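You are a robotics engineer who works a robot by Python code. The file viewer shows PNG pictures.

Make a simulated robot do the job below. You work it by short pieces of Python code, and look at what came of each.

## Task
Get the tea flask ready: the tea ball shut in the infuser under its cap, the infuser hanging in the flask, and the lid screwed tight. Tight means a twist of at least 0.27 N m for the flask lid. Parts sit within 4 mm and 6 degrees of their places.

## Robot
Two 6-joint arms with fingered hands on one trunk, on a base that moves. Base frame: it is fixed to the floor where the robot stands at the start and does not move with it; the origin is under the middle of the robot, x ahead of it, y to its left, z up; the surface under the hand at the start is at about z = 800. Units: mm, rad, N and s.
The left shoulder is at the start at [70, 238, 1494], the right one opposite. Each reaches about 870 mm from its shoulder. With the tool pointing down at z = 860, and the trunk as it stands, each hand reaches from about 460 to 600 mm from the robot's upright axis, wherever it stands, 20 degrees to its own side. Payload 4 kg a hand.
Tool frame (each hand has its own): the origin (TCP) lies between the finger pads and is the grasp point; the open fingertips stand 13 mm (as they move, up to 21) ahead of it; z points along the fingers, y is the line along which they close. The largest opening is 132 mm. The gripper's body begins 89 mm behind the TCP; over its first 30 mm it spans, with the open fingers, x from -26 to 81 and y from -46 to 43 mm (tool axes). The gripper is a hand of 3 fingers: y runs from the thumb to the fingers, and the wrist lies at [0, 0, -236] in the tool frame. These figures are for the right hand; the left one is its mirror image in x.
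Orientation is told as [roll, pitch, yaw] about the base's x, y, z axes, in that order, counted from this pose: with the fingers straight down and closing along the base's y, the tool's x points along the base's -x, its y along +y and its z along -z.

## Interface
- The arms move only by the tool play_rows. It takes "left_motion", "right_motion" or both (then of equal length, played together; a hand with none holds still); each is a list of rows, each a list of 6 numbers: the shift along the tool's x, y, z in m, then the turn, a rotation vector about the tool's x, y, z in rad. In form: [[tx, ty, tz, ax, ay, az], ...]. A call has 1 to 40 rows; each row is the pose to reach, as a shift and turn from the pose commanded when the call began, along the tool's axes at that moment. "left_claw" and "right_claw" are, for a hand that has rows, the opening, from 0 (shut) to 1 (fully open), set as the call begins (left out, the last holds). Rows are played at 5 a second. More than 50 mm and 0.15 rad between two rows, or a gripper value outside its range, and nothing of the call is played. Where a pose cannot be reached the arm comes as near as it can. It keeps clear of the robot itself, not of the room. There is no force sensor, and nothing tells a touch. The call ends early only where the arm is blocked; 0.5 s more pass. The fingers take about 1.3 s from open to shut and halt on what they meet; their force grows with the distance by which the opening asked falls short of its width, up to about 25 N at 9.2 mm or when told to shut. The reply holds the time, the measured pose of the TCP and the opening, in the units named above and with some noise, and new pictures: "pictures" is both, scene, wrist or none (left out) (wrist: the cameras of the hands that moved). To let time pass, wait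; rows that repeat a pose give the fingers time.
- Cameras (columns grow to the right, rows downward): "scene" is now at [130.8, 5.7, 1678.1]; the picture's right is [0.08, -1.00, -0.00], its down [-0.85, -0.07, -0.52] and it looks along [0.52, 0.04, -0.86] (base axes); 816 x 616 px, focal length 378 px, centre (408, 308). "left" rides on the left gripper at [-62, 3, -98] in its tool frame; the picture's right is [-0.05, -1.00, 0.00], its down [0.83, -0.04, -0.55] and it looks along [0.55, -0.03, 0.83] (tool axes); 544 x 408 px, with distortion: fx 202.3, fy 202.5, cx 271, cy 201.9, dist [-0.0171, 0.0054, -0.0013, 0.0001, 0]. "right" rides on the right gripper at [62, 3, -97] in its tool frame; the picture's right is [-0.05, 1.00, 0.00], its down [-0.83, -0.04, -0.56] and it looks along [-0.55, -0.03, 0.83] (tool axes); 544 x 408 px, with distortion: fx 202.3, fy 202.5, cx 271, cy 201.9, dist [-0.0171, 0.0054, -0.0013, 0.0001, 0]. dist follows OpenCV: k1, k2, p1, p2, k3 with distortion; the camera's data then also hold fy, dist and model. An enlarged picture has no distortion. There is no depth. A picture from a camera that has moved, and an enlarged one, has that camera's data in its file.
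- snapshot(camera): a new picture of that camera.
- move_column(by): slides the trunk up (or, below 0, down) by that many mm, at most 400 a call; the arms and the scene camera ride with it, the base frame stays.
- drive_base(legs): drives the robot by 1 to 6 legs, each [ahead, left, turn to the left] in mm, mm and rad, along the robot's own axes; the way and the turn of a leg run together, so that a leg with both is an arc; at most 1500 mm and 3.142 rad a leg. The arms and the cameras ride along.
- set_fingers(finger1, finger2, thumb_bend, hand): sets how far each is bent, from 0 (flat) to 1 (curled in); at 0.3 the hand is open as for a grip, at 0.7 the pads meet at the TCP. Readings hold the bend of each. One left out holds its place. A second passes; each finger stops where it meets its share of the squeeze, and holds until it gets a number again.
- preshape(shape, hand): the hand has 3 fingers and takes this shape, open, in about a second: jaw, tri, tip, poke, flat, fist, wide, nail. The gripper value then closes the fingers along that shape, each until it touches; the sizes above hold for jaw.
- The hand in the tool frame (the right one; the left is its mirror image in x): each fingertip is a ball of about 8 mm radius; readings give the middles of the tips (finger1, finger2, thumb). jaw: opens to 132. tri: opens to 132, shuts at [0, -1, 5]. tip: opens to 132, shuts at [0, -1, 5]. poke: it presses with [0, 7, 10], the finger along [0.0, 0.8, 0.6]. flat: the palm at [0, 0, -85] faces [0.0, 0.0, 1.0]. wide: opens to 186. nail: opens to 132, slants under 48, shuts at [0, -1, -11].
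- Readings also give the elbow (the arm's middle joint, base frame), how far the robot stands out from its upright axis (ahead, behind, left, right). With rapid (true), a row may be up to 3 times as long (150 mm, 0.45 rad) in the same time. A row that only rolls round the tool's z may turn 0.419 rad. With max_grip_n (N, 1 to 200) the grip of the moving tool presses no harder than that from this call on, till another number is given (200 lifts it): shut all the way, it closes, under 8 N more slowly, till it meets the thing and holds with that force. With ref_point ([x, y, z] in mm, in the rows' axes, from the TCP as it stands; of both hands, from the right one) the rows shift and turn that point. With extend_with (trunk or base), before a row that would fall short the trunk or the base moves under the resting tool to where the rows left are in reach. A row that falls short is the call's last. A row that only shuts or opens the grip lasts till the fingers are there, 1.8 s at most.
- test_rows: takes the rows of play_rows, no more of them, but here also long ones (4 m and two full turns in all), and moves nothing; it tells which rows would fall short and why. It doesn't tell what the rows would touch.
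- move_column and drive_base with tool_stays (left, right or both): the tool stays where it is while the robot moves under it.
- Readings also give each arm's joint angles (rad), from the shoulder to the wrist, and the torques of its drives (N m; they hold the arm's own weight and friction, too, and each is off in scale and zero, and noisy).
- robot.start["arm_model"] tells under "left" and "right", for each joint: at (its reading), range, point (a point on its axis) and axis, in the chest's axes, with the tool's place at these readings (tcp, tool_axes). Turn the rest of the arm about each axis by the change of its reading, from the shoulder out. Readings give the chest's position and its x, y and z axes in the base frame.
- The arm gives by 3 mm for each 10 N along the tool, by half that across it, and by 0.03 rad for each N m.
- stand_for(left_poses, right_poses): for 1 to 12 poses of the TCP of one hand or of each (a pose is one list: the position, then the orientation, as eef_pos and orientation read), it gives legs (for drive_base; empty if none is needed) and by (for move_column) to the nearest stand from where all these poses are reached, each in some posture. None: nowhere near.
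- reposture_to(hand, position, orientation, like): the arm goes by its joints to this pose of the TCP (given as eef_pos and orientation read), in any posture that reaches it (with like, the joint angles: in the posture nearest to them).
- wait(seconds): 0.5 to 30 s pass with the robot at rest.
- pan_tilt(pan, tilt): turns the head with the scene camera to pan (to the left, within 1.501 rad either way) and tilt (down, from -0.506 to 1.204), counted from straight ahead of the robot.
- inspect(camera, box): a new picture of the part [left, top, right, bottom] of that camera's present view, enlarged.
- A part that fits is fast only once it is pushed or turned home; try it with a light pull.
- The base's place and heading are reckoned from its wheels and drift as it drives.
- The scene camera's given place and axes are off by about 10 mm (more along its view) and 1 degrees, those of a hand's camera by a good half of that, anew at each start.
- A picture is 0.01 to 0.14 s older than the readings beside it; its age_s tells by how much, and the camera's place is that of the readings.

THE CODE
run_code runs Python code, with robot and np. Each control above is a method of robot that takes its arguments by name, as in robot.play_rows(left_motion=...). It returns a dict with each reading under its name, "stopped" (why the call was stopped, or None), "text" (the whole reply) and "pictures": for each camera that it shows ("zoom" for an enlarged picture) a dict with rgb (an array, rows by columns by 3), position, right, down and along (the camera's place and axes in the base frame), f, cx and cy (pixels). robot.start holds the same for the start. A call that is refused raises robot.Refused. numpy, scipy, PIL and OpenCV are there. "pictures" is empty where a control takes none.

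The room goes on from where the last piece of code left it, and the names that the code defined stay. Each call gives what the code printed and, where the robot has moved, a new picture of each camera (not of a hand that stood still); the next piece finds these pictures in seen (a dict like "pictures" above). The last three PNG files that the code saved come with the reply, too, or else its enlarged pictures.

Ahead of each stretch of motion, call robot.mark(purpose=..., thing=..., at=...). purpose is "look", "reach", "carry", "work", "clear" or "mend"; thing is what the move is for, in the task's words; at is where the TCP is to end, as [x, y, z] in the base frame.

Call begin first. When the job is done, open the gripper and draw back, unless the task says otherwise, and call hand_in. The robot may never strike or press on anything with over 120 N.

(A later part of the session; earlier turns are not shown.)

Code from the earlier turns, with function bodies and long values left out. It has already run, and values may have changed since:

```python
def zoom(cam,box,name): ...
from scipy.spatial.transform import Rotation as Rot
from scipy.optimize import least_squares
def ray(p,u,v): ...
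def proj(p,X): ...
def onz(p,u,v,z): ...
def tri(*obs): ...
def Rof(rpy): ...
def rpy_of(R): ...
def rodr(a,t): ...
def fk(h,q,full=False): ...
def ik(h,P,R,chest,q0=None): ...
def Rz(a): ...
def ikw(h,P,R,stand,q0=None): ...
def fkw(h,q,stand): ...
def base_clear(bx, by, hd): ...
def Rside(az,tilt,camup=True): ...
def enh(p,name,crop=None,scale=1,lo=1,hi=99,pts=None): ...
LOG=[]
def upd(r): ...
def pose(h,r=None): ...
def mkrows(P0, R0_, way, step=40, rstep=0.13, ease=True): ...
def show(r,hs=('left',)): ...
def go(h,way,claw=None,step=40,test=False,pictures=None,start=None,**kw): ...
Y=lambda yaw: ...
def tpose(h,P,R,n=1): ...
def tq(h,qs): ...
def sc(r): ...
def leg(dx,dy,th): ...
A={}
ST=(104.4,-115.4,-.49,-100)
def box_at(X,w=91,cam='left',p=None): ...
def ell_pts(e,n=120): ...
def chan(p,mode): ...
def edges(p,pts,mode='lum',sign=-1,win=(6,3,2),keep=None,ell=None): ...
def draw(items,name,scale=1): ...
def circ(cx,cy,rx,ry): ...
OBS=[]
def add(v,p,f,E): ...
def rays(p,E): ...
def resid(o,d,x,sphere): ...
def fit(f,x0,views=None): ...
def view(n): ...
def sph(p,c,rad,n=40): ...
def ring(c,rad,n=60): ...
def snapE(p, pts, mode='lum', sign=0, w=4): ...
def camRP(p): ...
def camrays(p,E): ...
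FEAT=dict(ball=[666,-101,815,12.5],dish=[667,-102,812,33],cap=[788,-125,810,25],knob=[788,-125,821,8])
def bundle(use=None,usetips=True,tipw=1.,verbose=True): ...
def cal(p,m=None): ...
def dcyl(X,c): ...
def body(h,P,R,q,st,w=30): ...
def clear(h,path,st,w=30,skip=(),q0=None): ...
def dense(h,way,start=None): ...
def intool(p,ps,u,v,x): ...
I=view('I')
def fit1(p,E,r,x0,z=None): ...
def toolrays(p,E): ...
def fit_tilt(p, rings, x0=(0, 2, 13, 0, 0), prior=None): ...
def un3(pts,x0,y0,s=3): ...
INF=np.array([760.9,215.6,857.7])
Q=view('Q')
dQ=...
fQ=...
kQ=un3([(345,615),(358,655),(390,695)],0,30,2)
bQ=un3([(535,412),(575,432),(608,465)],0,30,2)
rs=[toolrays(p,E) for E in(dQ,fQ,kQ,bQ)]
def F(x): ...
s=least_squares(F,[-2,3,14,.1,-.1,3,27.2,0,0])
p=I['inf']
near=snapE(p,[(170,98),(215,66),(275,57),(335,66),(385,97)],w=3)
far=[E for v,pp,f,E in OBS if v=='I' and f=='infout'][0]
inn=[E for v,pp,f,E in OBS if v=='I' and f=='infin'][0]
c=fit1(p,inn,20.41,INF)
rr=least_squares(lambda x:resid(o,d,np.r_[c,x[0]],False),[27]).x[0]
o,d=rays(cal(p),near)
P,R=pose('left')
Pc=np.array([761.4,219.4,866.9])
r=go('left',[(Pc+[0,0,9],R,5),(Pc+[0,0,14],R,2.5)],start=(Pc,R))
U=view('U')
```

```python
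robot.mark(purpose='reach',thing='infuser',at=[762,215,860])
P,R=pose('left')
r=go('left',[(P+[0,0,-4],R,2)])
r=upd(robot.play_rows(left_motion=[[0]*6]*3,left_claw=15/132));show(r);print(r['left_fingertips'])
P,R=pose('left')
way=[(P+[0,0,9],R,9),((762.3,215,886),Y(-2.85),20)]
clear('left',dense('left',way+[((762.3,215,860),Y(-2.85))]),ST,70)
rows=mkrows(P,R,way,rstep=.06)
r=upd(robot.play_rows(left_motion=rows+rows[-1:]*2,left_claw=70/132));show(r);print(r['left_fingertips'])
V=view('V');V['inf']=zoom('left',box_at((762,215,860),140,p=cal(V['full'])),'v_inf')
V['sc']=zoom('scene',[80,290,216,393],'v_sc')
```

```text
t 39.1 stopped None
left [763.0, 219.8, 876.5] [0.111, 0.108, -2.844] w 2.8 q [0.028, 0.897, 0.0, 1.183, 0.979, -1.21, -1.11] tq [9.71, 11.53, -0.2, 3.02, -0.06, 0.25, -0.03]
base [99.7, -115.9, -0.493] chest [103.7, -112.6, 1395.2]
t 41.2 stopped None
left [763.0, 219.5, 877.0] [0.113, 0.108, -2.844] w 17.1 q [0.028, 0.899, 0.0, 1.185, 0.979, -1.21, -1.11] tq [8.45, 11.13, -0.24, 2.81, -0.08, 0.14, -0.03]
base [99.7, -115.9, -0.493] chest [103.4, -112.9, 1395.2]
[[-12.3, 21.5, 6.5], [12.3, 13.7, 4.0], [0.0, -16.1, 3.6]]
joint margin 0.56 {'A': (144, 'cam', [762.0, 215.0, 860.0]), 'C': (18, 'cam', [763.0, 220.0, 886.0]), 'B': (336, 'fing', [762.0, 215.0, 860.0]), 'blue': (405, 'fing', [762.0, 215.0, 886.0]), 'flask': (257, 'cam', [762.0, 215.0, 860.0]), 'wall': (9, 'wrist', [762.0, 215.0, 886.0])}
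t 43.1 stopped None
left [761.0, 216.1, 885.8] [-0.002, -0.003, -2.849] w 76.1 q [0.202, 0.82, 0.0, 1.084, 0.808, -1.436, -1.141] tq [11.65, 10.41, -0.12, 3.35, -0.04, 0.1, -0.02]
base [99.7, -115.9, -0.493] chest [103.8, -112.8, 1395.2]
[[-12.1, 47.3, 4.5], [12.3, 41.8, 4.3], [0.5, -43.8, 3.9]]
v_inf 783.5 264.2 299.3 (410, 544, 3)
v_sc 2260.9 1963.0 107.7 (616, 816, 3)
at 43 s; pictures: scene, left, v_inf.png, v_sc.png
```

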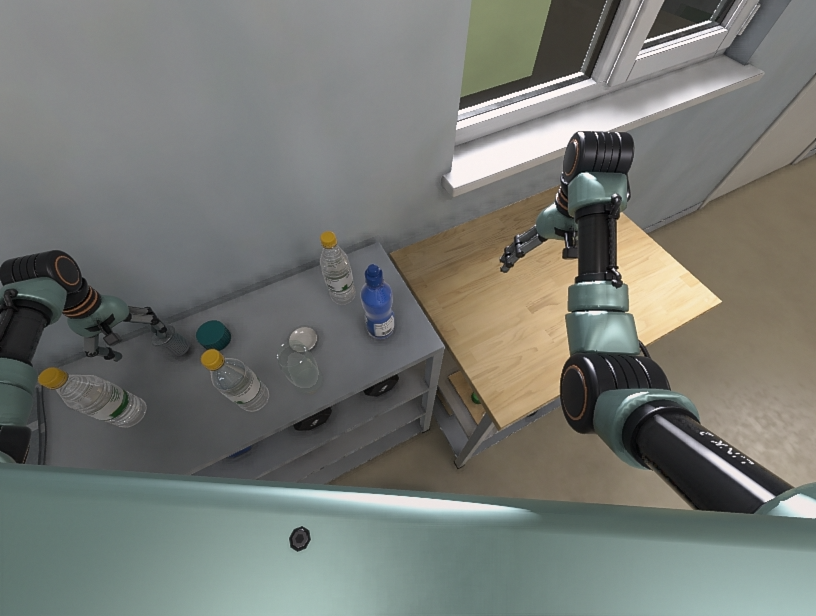

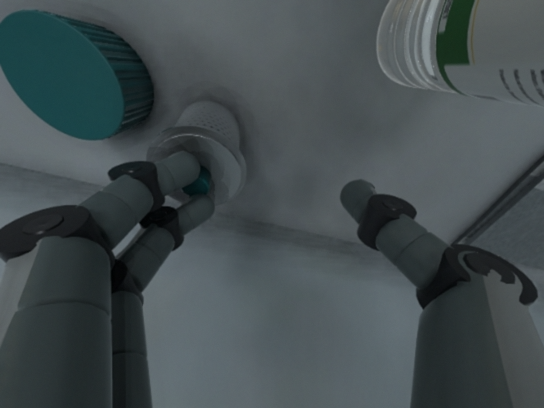

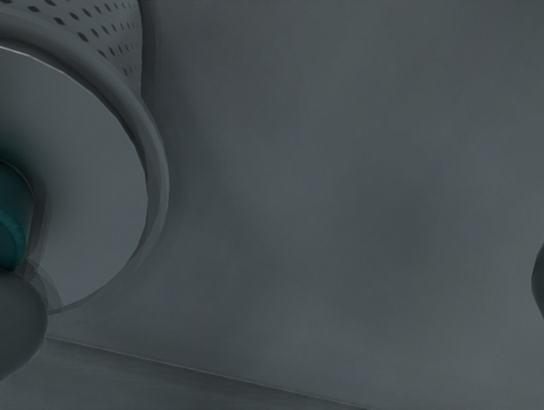

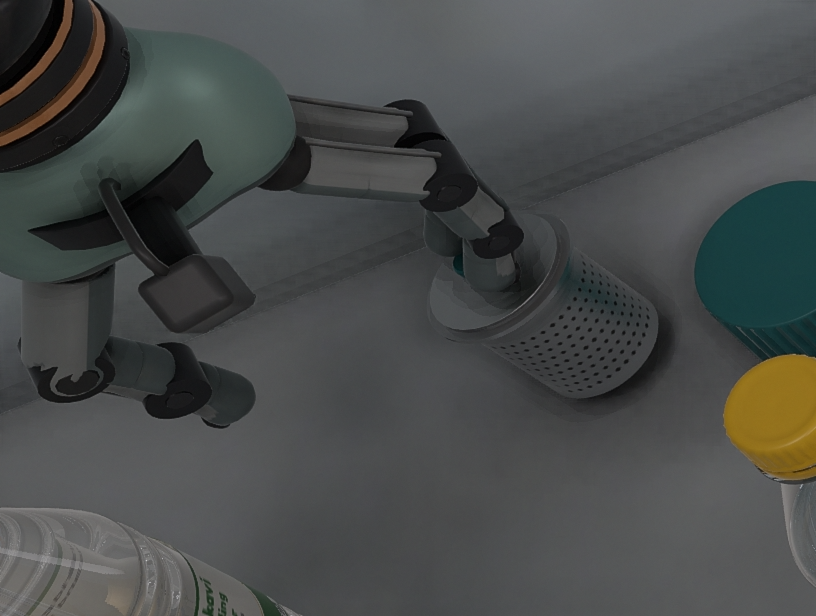

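```python
V['inf']=zoom('left',[125,90,265,230],'v_inf')
enh(V['inf'],'e1',(60,0,500,410),2,2,99.5)
V['sc']=zoom('scene',[135,310,205,363],'v_sc')
print(r['left_bend'])
```

```text
v_inf 587.5 494.7 326.8 (410, 544, 3)
v_sc 4393.8 3174.2 -23.2 (616, 816, 3)
[0.46, 0.49, 0.48]
at 43 s; pictures: v_inf.png, e1.png, v_sc.png
```

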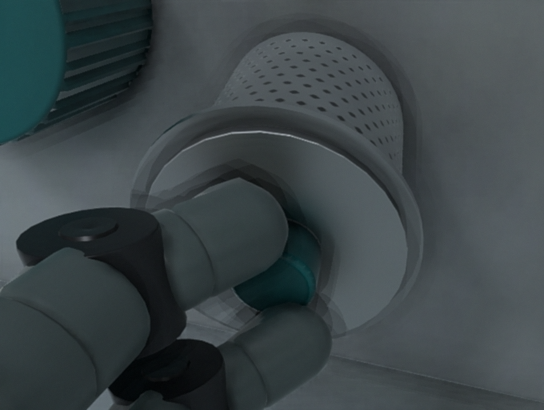

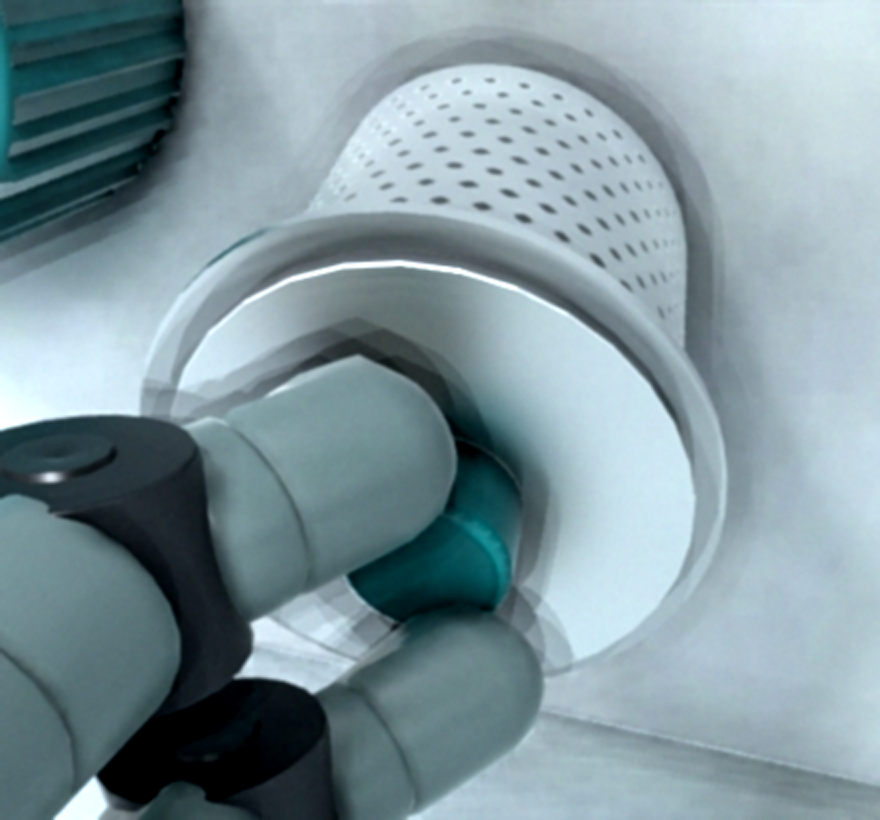

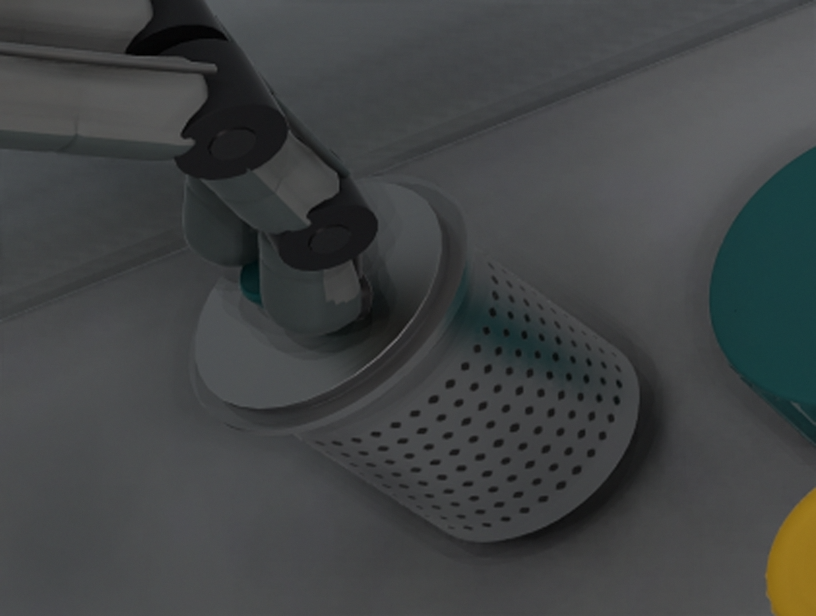

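```python
dV=un3([(180,388),(200,340),(250,298),(320,272),(400,263),(460,272),(520,290),(580,320),(635,372),(672,425),(692,490),(688,550),(662,610),(620,648),(575,667)],60,0,2)
kV=un3([(348,578),(370,605),(395,620),(497,605),(510,575),(500,545)],60,0,2);bV=un3([(460,440),(495,458),(518,490)],60,0,2)
x,s=fit_tilt(V['inf'],[(dV,23.9,0),(kV,7.3,10.3),(bV,7.3,0)],x0=(-2,42,14,0,0));print(x[:3],np.degrees(x[3:]),s)
P,R=V['pose'];Rr2=Rot.from_rotvec([x[3],x[4],0]).as_matrix();cw=P+R@x[:3];ax=-(R@Rr2)[:,2]
print('cap centre',cw,'axis',ax,'bottom centre',cw-ax*61)
p=cal(V['inf']);RR=R@Rr2
draw([(p,[proj(p,cw+ring([0,0,0],23.9)@RR.T),proj(p,cw+ring([0,0,59],21.5)@RR.T)])],'d1',2)
XV=x.copy()
```

```text
[-1.68 42.56 17.34] [-5.59 -6.99] 1.204624848260751
cap centre [771.6  174.88 868.38] axis [0.09 0.13 0.99] bottom centre [766.01 167.13 808.13]
at 43 s; pictures: d1.png
```

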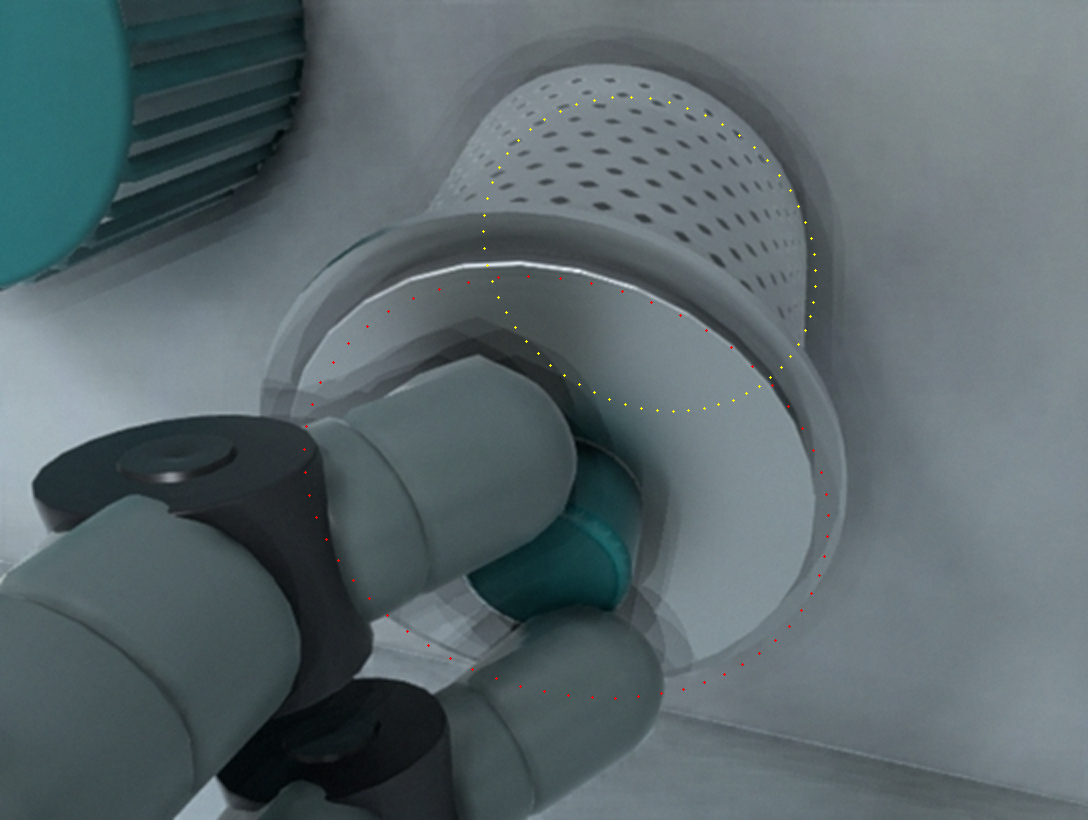

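```python
robot.mark(purpose='mend',thing='infuser',at=[758,215,879])
P,R=pose('left')
r=go('left',[(P+[0,0,-4],R,2),(P+[-4,-1,-6.5],R,2.5)])
r=upd(robot.set_fingers(finger1=0.34,hand='left'));show(r);print(r['left_fingertips'],r['left_bend'])
W=view('W');W['inf']=zoom('left',[115,90,265,230],'w_inf')
W['sc']=zoom('scene',[135,310,205,363],'w_sc')
```

```text
t 44.7 stopped None
left [757.4, 213.9, 881.5] [0.006, 0.002, -2.848] w 69.8 q [0.182, 0.819, 0.0, 1.098, 0.817, -1.421, -1.131] tq [7.94, 9.79, -0.02, 2.68, -0.06, -0.17, -0.04]
base [99.7, -115.9, -0.493] chest [103.1, -113.1, 1395.2]
t 46.1 stopped None
left [757.5, 214.7, 878.1] [0.001, -0.002, -2.85] w 95.4 q [0.182, 0.815, 0.0, 1.098, 0.808, -1.422, -1.131] tq [10.25, 10.34, -0.23, 3.32, -0.06, 0.09, 0.01]
base [99.7, -115.9, -0.493] chest [104.9, -112.6, 1394.0]
[[-13.0, 66.1, 5.8], [11.6, 68.5, 1.9], [0.5, -43.8, 3.9]] [0.35, 0.34, 0.44]
w_inf 587.2 509.3 326.9 (410, 544, 3)
w_sc 4393.8 3174.2 -23.2 (616, 816, 3)
at 47 s; pictures: scene, left, w_inf.png, w_sc.png
```

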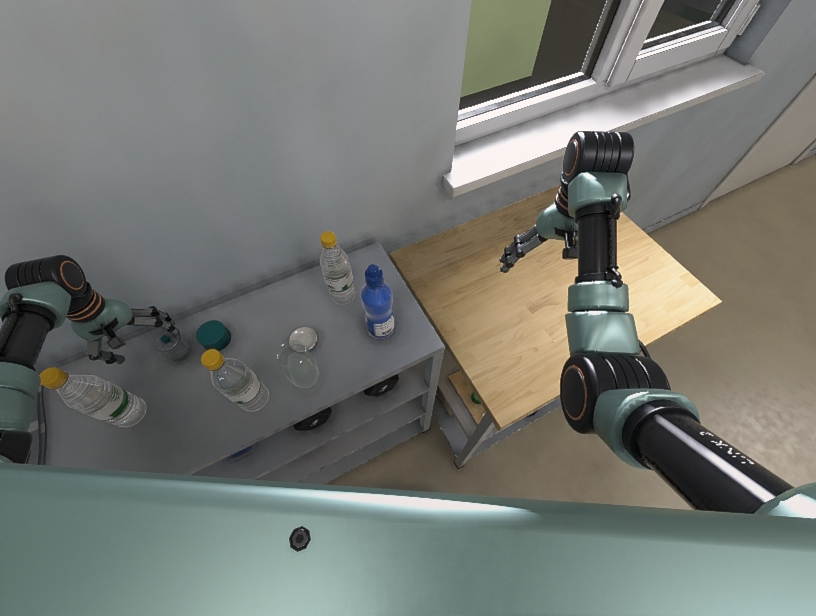

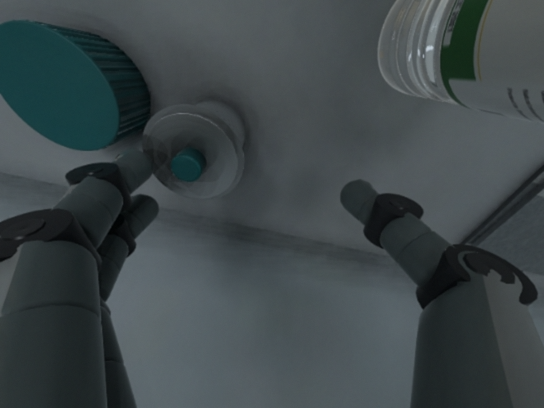

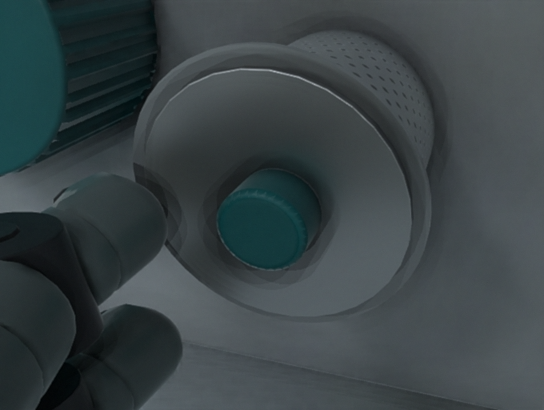

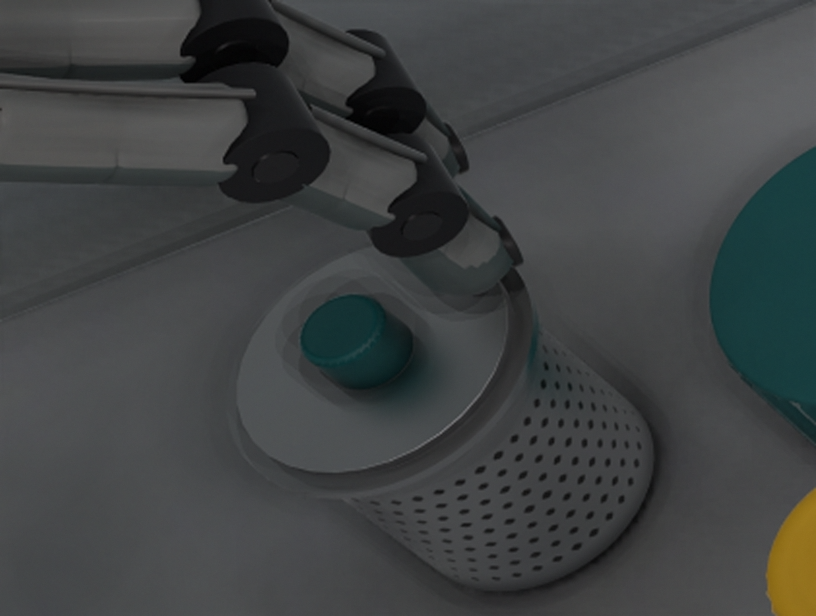

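```python
W=view('W');W['inf']=zoom('left',[115,90,265,230],'w_inf')
W['sc']=zoom('scene',[135,310,205,363],'w_sc')
enh(W['inf'],'e1',(60,0,500,410),2,2,99.5)
```

```text
w_inf 587.2 509.3 326.9 (410, 544, 3)
w_sc 4393.8 3174.2 -23.2 (616, 816, 3)
at 47 s; pictures: w_inf.png, w_sc.png, e1.png
```

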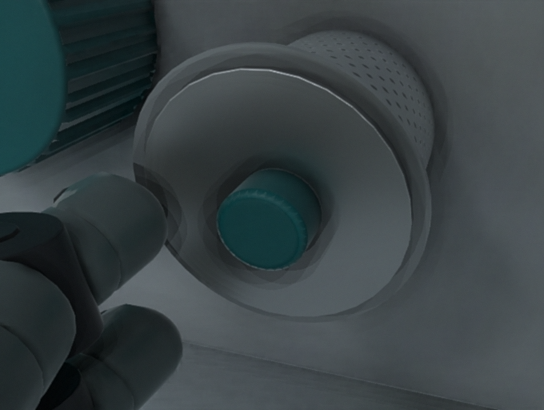

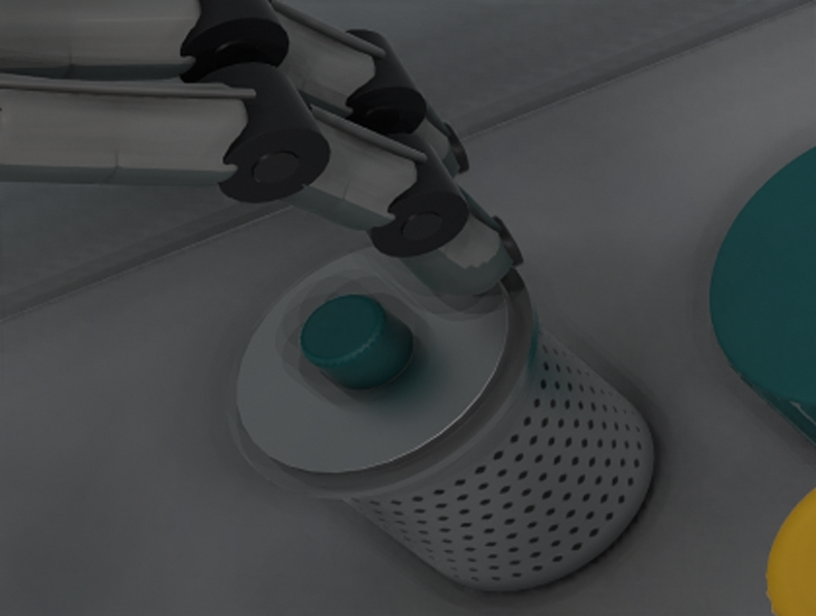

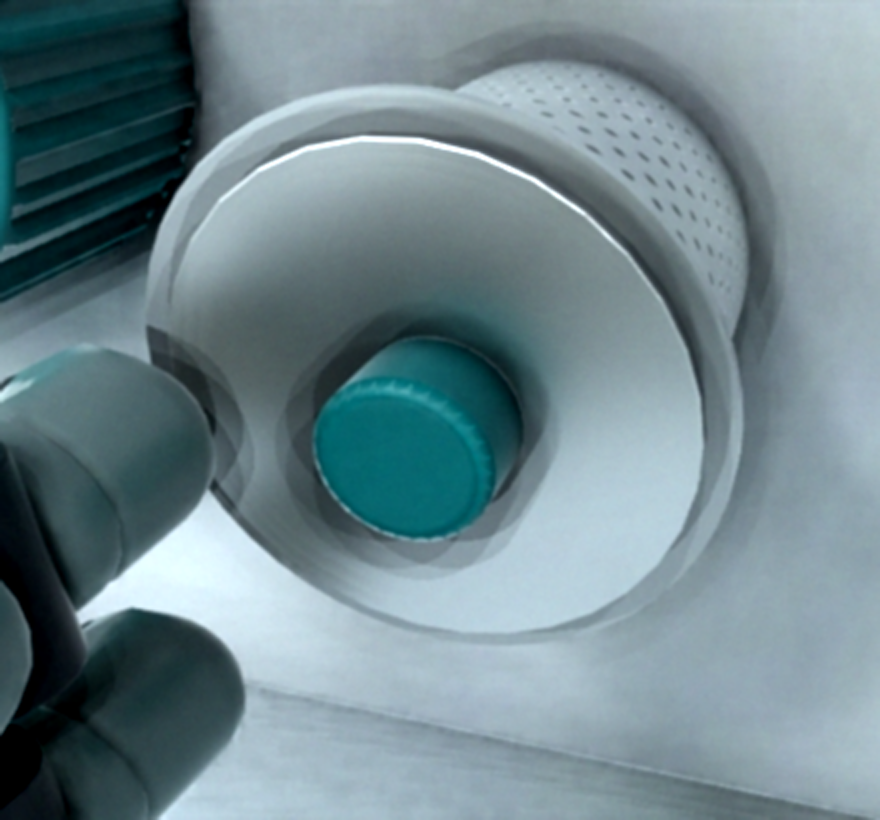

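```python
dW=un3([(172,285),(198,228),(255,173),(310,148),(365,138),(425,142),(480,156),(535,179),(585,213),(630,258),(668,310),(692,370),(703,430),(697,490),(675,545),(625,597),(560,625),(490,632),(420,622),(350,598),(285,562),(235,515)],60,0,2)
kW=un3([(314,435),(325,485),(365,523),(420,540),(470,525),(492,490)],60,0,2);bW=un3([(420,336),(470,347),(505,380),(521,425)],60,0,2)
x,s=fit_tilt(W['inf'],[(dW,23.9,0),(kW,7.3,10.3),(bW,7.3,0)],x0=(-10,42,17,0,0));print(x[:3],np.degrees(x[3:]),s)
P,R=W['pose'];Rr2=Rot.from_rotvec([x[3],x[4],0]).as_matrix();cw=P+R@x[:3];ax=-(R@Rr2)[:,2]
print('cap centre',cw,'axis',ax,'by camera pose',fit1(W['inf'],dW,23.9,cw))
way=[((756,195,890),Y(-2.85)),((757,171,884),Y(-2.85)),((757,171,861),Y(-2.85))]
clear('left',dense('left',way),ST,72)
```

```text
[-10.87  43.85  16.41] [-0.43 -0.31] 1.2359973467960006
cap centre [759.67 169.55 861.76] axis [0.   0.01 1.  ] by camera pose [759.68 168.94 860.96]
joint margin 0.52 {'A': (108, 'cam', [757.0, 171.0, 861.0]), 'C': (23, 'fing', [756.0, 195.0, 890.0]), 'B': (292, 'fing', [757.0, 171.0, 861.0]), 'blue': (361, 'fing', [757.0, 171.0, 884.0]), 'flask': (216, 'cam', [757.0, 171.0, 861.0]), 'wall': (17, 'wrist', [756.0, 195.0, 890.0])}
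at 47 s; pictures: none, as the robot has not moved
```

```python
robot.mark(purpose='reach',thing='infuser',at=[759.6,169.7,861])
R=Y(-2.85)
r=go('left',[((758,200,889),R,20),((759.6,169.7,884),R,30)])
r=go('left',[((759.6,169.7,878),R,2),((759.6,169.7,861),R,5)],claw=68/132);print(r['left_fingertips'])
X_=view('X');X_['inf']=zoom('left',[175,115,375,266],'x_inf')
X_['sc']=zoom('scene',[120,305,220,381],'x_sc')
```

```text
t 47.8 stopped None
left [757.2, 170.0, 885.0] [-0.001, 0.0, -2.85] w 97.1 q [0.211, 0.745, 0.0, 1.182, 0.724, -1.491, -1.051] tq [11.61, 10.16, -0.19, 3.47, 0.04, 0.09, -0.03]
base [99.7, -115.9, -0.493] chest [104.3, -112.2, 1394.2]
t 49.9 stopped None
left [761.7, 168.1, 861.8] [-0.001, 0.0, -2.85] w 67.2 q [0.251, 0.7, 0.0, 1.077, 0.679, -1.436, -1.103] tq [11.38, 9.6, -0.21, 3.97, -0.02, 0.07, 0.04]
base [99.7, -115.9, -0.493] chest [104.6, -112.4, 1394.2]
[[-12.6, 42.2, 4.4], [11.6, 41.3, 4.3], [-0.7, -41.7, 3.6]]
x_inf 546.3 261.0 235.3 (410, 544, 3)
x_sc 3064.1 2337.1 24.3 (616, 816, 3)
at 50 s; pictures: scene, left, x_inf.png, x_sc.png
```

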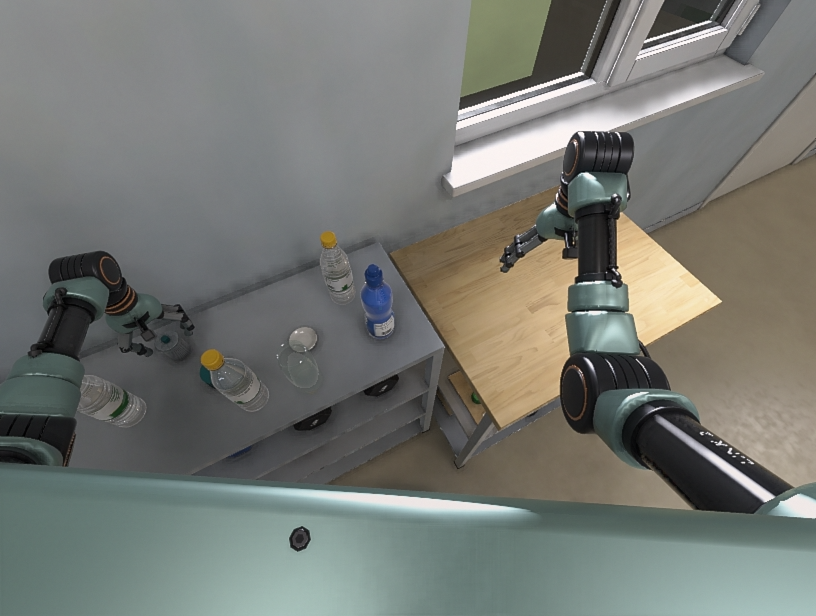

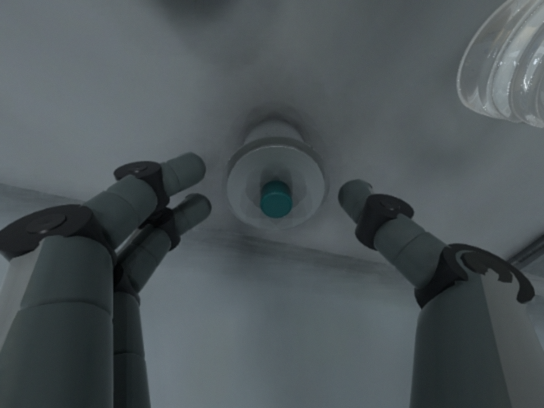

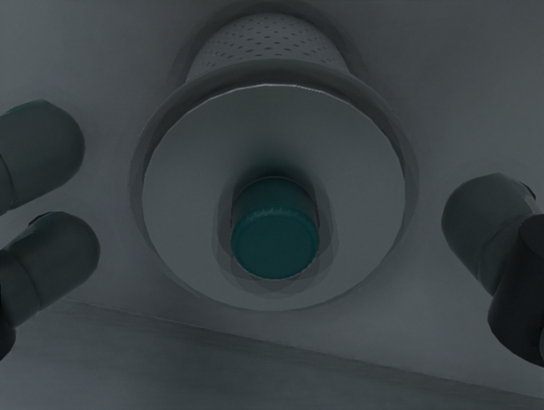

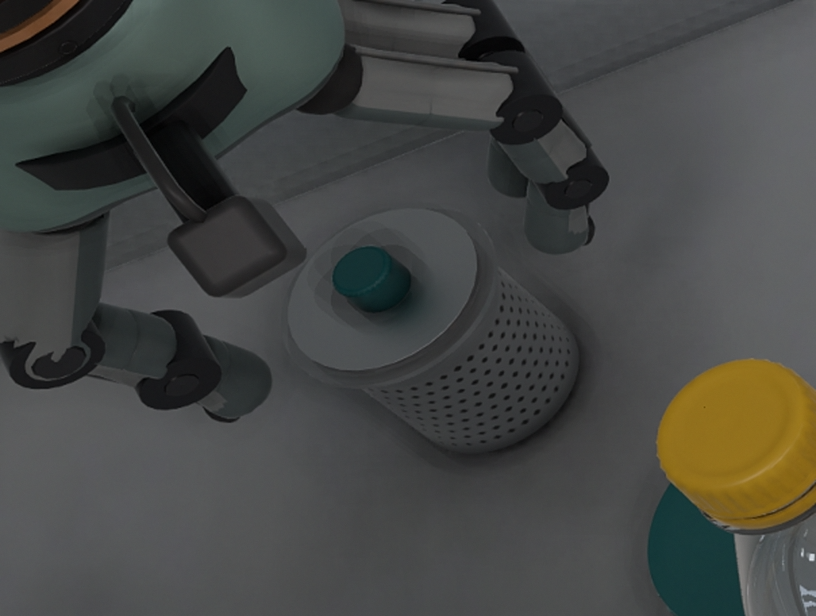

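```python
X_['sc2']=zoom('scene',[150,315,286,418],'x_sc2')
X_['top']=zoom('left',[80,0,300,120],'x_top')
for l in LOG[-5:]: print(l['t'],l['left_eef_pos'],l['left_fingertips'],l['left_elbow'],l['left_joint torques'])
```

```text
x_sc2 2260.9 1544.3 -41.9 (616, 816, 3)
x_top 494.6 472.5 516.5 (410, 544, 3)
43.1 [761.0, 216.1, 885.8] [[-12.1, 47.3, 4.5], [12.3, 41.8, 4.3], [0.5, -43.8, 3.9]] [451.5, 234.3, 1185.7] [11.65, 10.41, -0.12, 3.35, -0.04, 0.1, -0.02]
44.7 [757.4, 213.9, 881.5] [[-12.1, 44.1, 6.3], [12.2, 40.3, 4.5], [0.5, -43.8, 3.9]] [446.0, 237.7, 1185.7] [7.94, 9.79, -0.02, 2.68, -0.06, -0.17, -0.04]
46.1 [757.5, 214.7, 878.1] [[-13.0, 66.1, 5.8], [11.6, 68.5, 1.9], [0.5, -43.8, 3.9]] [446.2, 236.8, 1181.9] [10.25, 10.34, -0.23, 3.32, -0.06, 0.09, 0.01]
47.8 [757.2, 170.0, 885.0] [[-11.8, 67.8, 6.1], [12.1, 68.8, 1.7], [0.5, -43.8, 3.9]] [443.0, 220.1, 1171.2] [11.61, 10.16, -0.19, 3.47, 0.04, 0.09, -0.03]
49.9 [761.7, 168.1, 861.8] [[-12.6, 42.2, 4.4], [11.6, 41.3, 4.3], [-0.7, -41.7, 3.6]] [448.3, 205.1, 1164.7] [11.38, 9.6, -0.21, 3.97, -0.02, 0.07, 0.04]
at 50 s; pictures: x_sc2.png, x_top.png
```

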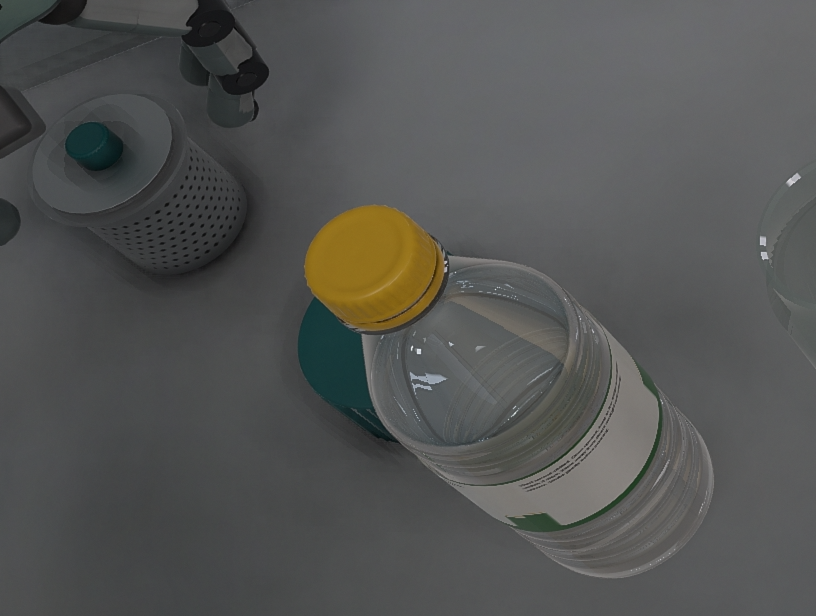

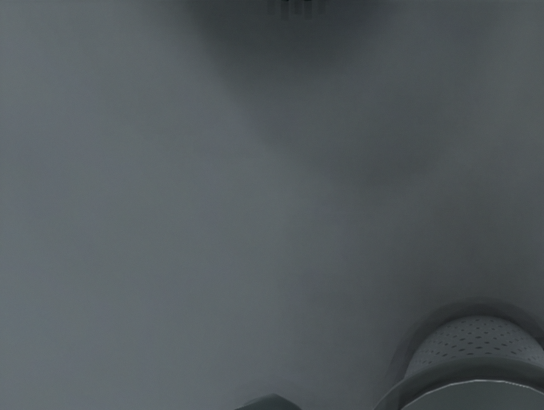

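```python
print('lid now',onz(X_['sc2'],380,345,825), 'lid before',onz(Q['sc'],778,252,825))
p=X_['inf']
dX=snapE(p,[(147,168),(170,124),(215,94),(270,84),(330,92),(375,122),(400,170),(404,215),(385,262),(335,299),(275,310),(215,298),(165,260),(144,210)],w=2)
kX=edges(p,circ(275,245,44,34),'teal',win=(3,2),keep=lambda u,v:v>243)
x,s=fit_tilt(p,[(dX,23.9,0),(kX,7.3,10.3)],x0=(0,0,0,0,0));print(x[:3],np.degrees(x[3:]),s)
o,d=toolrays(p,dX);print(least_squares(lambda y:resid(o,d,np.r_[y,23.9],False),[0,0,0]).x)
draw([(p,[dX,kX])],'d1',2)
```

```text
lid now [654.35  91.14 825.  ] lid before [755.4  83.6 825. ]
[-3.   -0.91 -0.28] [0.18 0.23] 1.5179873796986674
[-3.12 -0.97 -0.62]
at 50 s; pictures: d1.png
```

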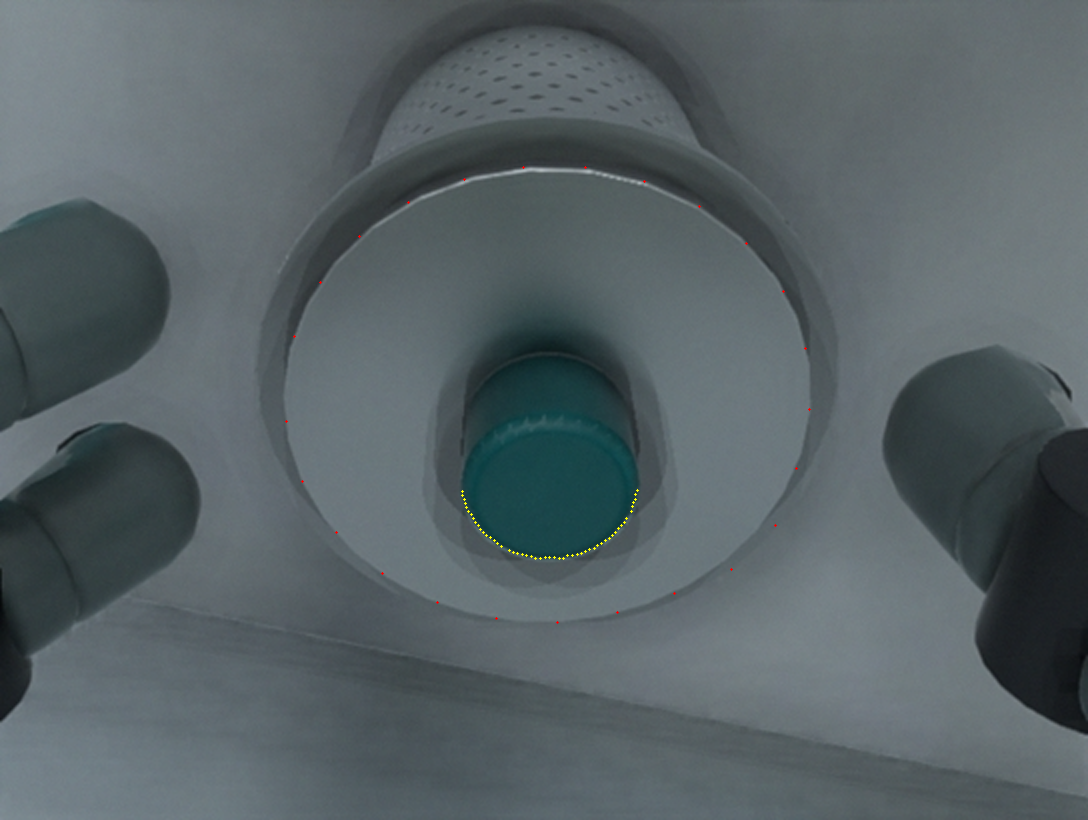

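```python
r=upd(robot.play_rows(left_motion=[[-.003,-.0013,.0016,0,0,0]]));show(r)
r=upd(robot.play_rows(left_motion=[[0]*6]*5,left_claw=0.0,max_grip_n=12));show(r);print(r['left_fingertips'],r['left_bend'])
X2=view('X2');X2['inf']=zoom('left',[175,115,375,266],'x_inf')
X2['sc']=zoom('scene',[120,305,220,381],'x_sc')
```

```text
t 50.5 stopped None
left [758.1, 169.9, 859.8] [-0.001, 0.0, -2.85] w 67.2 q [0.239, 0.702, 0.0, 1.084, 0.682, -1.429, -1.1] tq [11.72, 9.66, -0.27, 3.74, -0.01, 0.14, 0.06]
base [99.7, -115.9, -0.493] chest [104.5, -112.4, 1394.2]
t 52.4 stopped None
left [758.1, 169.9, 859.6] [-0.001, 0.0, -2.85] w 39.6 q [0.239, 0.702, 0.0, 1.082, 0.682, -1.429, -1.1] tq [12.25, 9.69, -0.17, 3.82, -0.06, 0.04, 0.01]
base [99.7, -115.9, -0.493] chest [104.6, -112.3, 1394.2]
[[-11.7, 27.1, 5.1], [11.8, 26.7, 5.3], [-0.2, -27.0, 2.6]] [0.59, 0.59, 0.58]
x_inf 546.3 261.0 235.3 (410, 544, 3)
x_sc 3064.1 2337.1 24.3 (616, 816, 3)
at 52 s; pictures: scene, left, x_inf.png, x_sc.png
```

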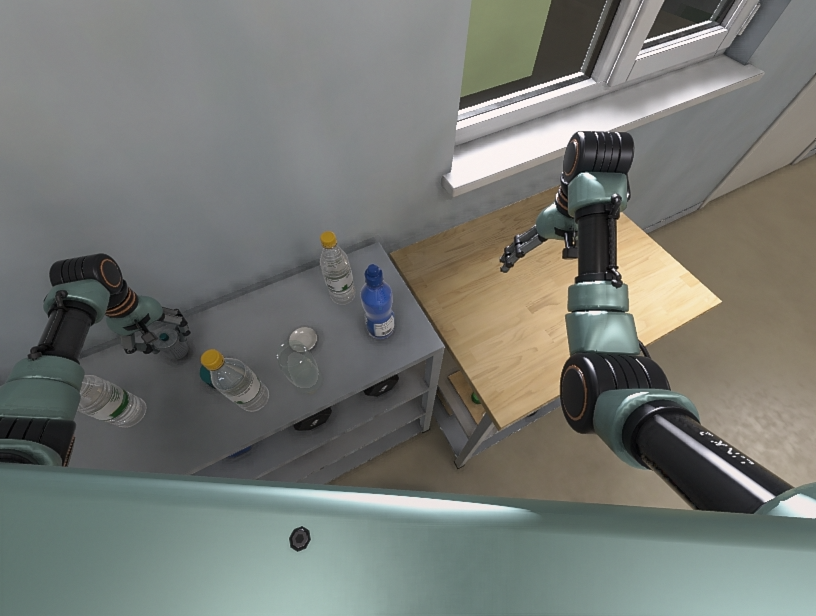

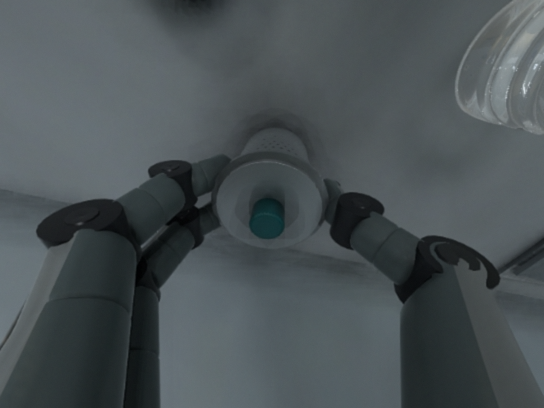

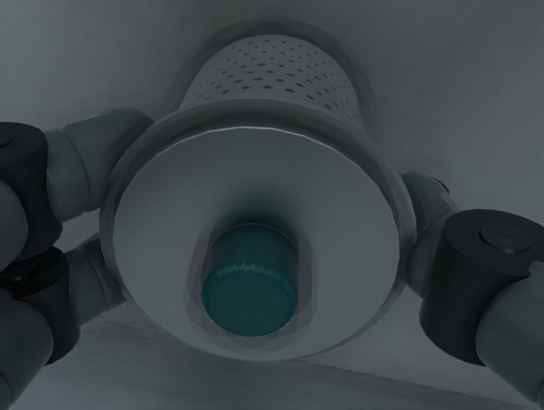

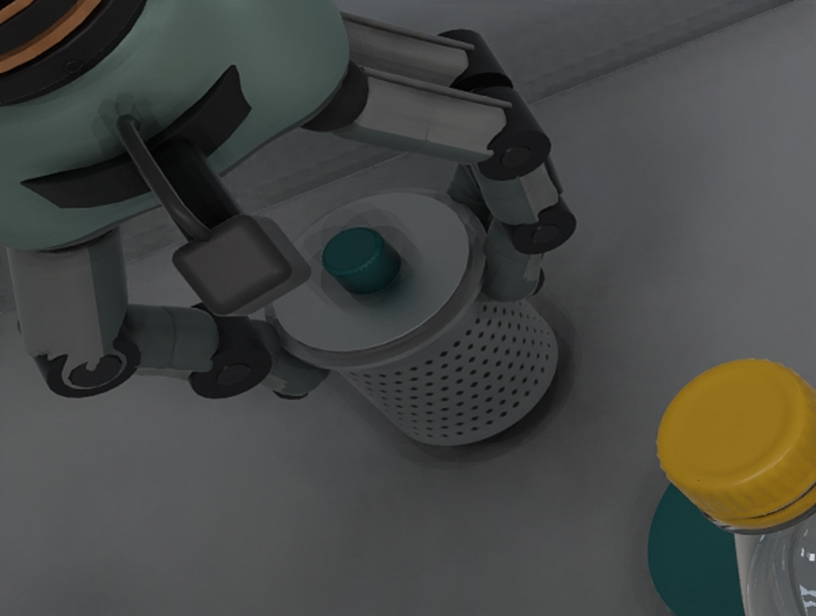

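```python
def capfit(p,pts,kn,x0=(0,0,-8,0,0)):
    d_=snapE(p,pts,w=2);k_=edges(p,circ(*kn),'teal',win=(3,2),keep=lambda u,v:v>kn[1]-2)
    x,s=fit_tilt(p,[(d_,23.9,0),(k_,7.3,10.3)],x0=x0);print('cap in tool',x[:3],'tilt',np.degrees(x[3:]),round(s,2));return x,d_,k_
x,d_,k_=capfit(X2['inf'],[(116,222),(138,172),(185,138),(245,127),(310,137),(365,170),(395,218),(397,262),(372,312),(320,350),(255,360),(190,345),(140,310),(116,262)],(250,301,48,35))
draw([(X2['inf'],[d_,k_])],'d1',2)
enh(A['flask'],'e1',(100,10,440,380),3,2,98)
fs=zoom('scene',[255,320,345,400],'x_fl');enh(fs,'e2',(180,100,620,580),2,2,98)
```

```text
cap in tool [ -0.35   2.46 -11.74] tilt [ 3.78 -0.33] 1.15
x_fl 2910.9 1239.6 -92.4 (616, 816, 3)
at 52 s; pictures: e1.png, x_fl.png, e2.png
```

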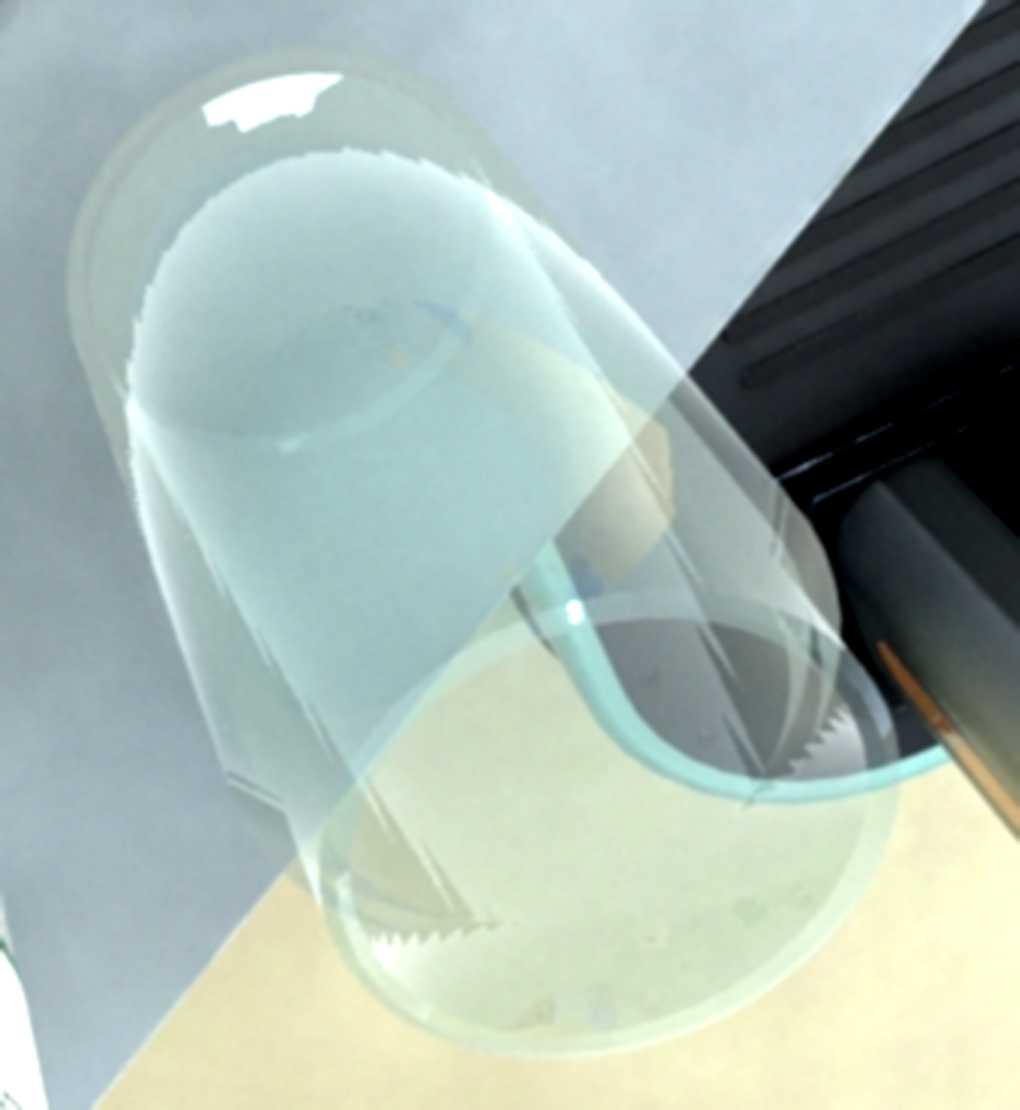

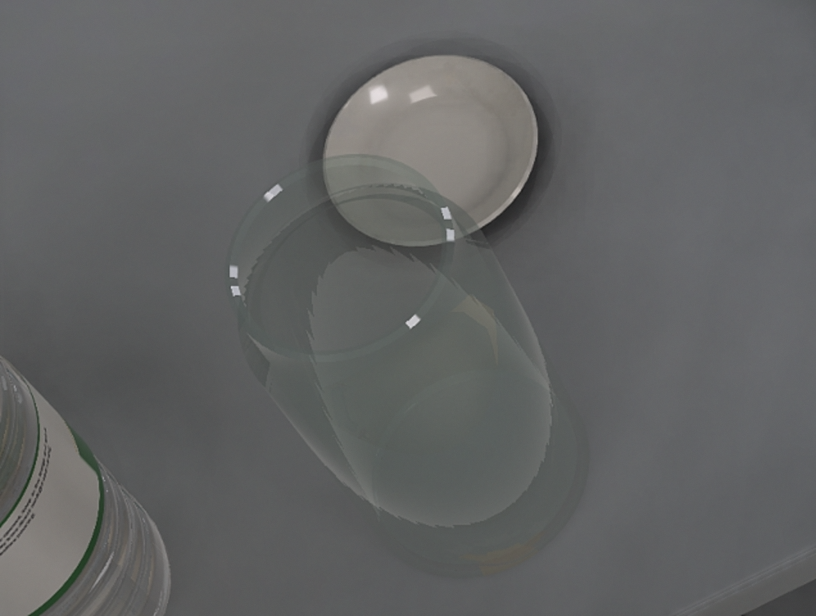

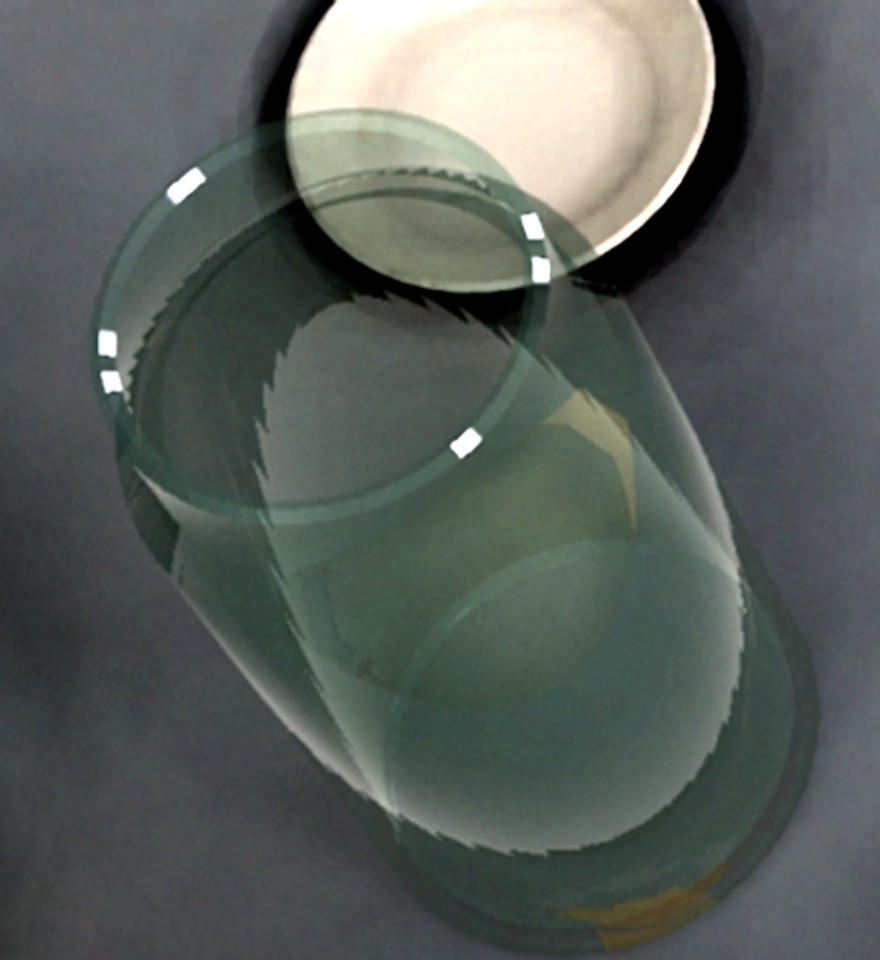

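```python
XI=x.copy()
ro=un3([(320,870),(330,925),(375,990),(450,1038),(550,1058),(660,1042),(770,990),(855,910),(895,820),(897,745),(865,675),(790,612),(680,586),(590,592),(500,622),(420,690),(345,790)],100,10)
fo_=un3([(67,280),(80,205),(125,130),(200,72),(300,47),(390,62),(455,105)],100,10)
pA=cal(A['flask']);o,d1=rays(pA,ro);_,d2=rays(pA,fo_)
s=least_squares(lambda y:np.r_[resid(o,d1,y[:4],False),resid(o,d2,np.r_[y[:2],802,y[4]],False)],[566,-80,950,26,30]);print(s.x,np.std(s.fun))
rs_=un3([(97,370),(105,290),(150,210),(220,145),(290,117),(360,108),(430,120),(500,165),(540,220),(549,290),(530,365),(480,435),(400,495),(300,523),(220,515),(150,480),(112,430)],180,100,2)
de=edges(fs,[(323,155),(350,95),(440,55),(520,85),(538,135),(500,210),(420,246),(345,215)],win=(4,2))
o2,dd=rays(fs,de);sd=least_squares(lambda y:resid(o2,dd,np.r_[y[:2],812.3,y[2]],False),[666,-97,32]).x;print('dish by head camera',sd)
o2,d3=rays(fs,rs_)
for z in(945,955):print(z,least_squares(lambda y:resid(o2,d3,np.r_[y[:2],z,y[2]],False),[566,-80,26]).x,fit1(A['flask'],ro,26,[566,-80],z=z))
OBS.append(('A',A['flask'],'rim',ro));FEAT['rim']=list(s.x[:4])
RI=Rot.from_rotvec([XI[3],XI[4],0]).as_matrix()
way=[((758,170,878),Y(-2.85),6),((748,130,915),Y(-2.85)),((728,30,925),Y(-2.75)),((690,-65,930),Y(-2.7))]
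clear('left',dense('left',way),ST,40)
go('left',way,test=True)
ST0=ST[:3]+(0,)
for P in [(690,-65,1030),(630,-70,1030),(566,-79,1025),(566,-79,1010),(566,-79,970)]:
    r_=ikw('left',P,Y(-2.7)@RI.T,ST0);print(P,round(sc(r_),3),r_[0])
```

```text
[569.79 -79.02 951.68  27.21  31.06] 1.1126520528220565
dish by head camera [ 662.93 -102.03   31.16]
945 [566.88 -86.2   26.71] [564.72 -76.63  28.15]
955 [561.38 -87.47  26.29] [572.24 -80.21  26.75]
joint margin 0.14 {'A': (45, 'fing', [700.0, -41.0, 929.0]), 'C': (38, 'fing', [758.0, 170.0, 878.0]), 'B': (90, 'fing', [690.0, -65.0, 930.0]), 'blue': (126, 'fing', [690.0, -65.0, 930.0]), 'flask': (63, 'cam', [690.0, -65.0, 930.0]), 'wall': (17, 'wrist', [758.0, 170.0, 878.0])}
12 every row is in reach
left fingertips at the last pose, as now bent (base frame): [[691.0, -95.0, 924.0], [712.0, -85.0, 924.0], [678.0, -41.0, 926.0]]
(690, -65, 1030) 0.19 [ 0.24  0.28  0.    1.63  0.32 -1.82 -0.61]
(630, -70, 1030) 0.135 [ 0.09  0.22  0.    1.85  0.27 -1.87 -0.56]
(566, -79, 1025) 0.11 [-0.07  0.09  0.    2.03  0.14 -1.9  -0.58]
(566, -79, 1010) 0.158 [-0.08  0.09  0.    1.99  0.13 -1.85 -0.59]
(566, -79, 970) 0.254 [-0.11  0.08  0.    1.88  0.11 -1.72 -0.61]
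at 52 s; pictures: scene
```

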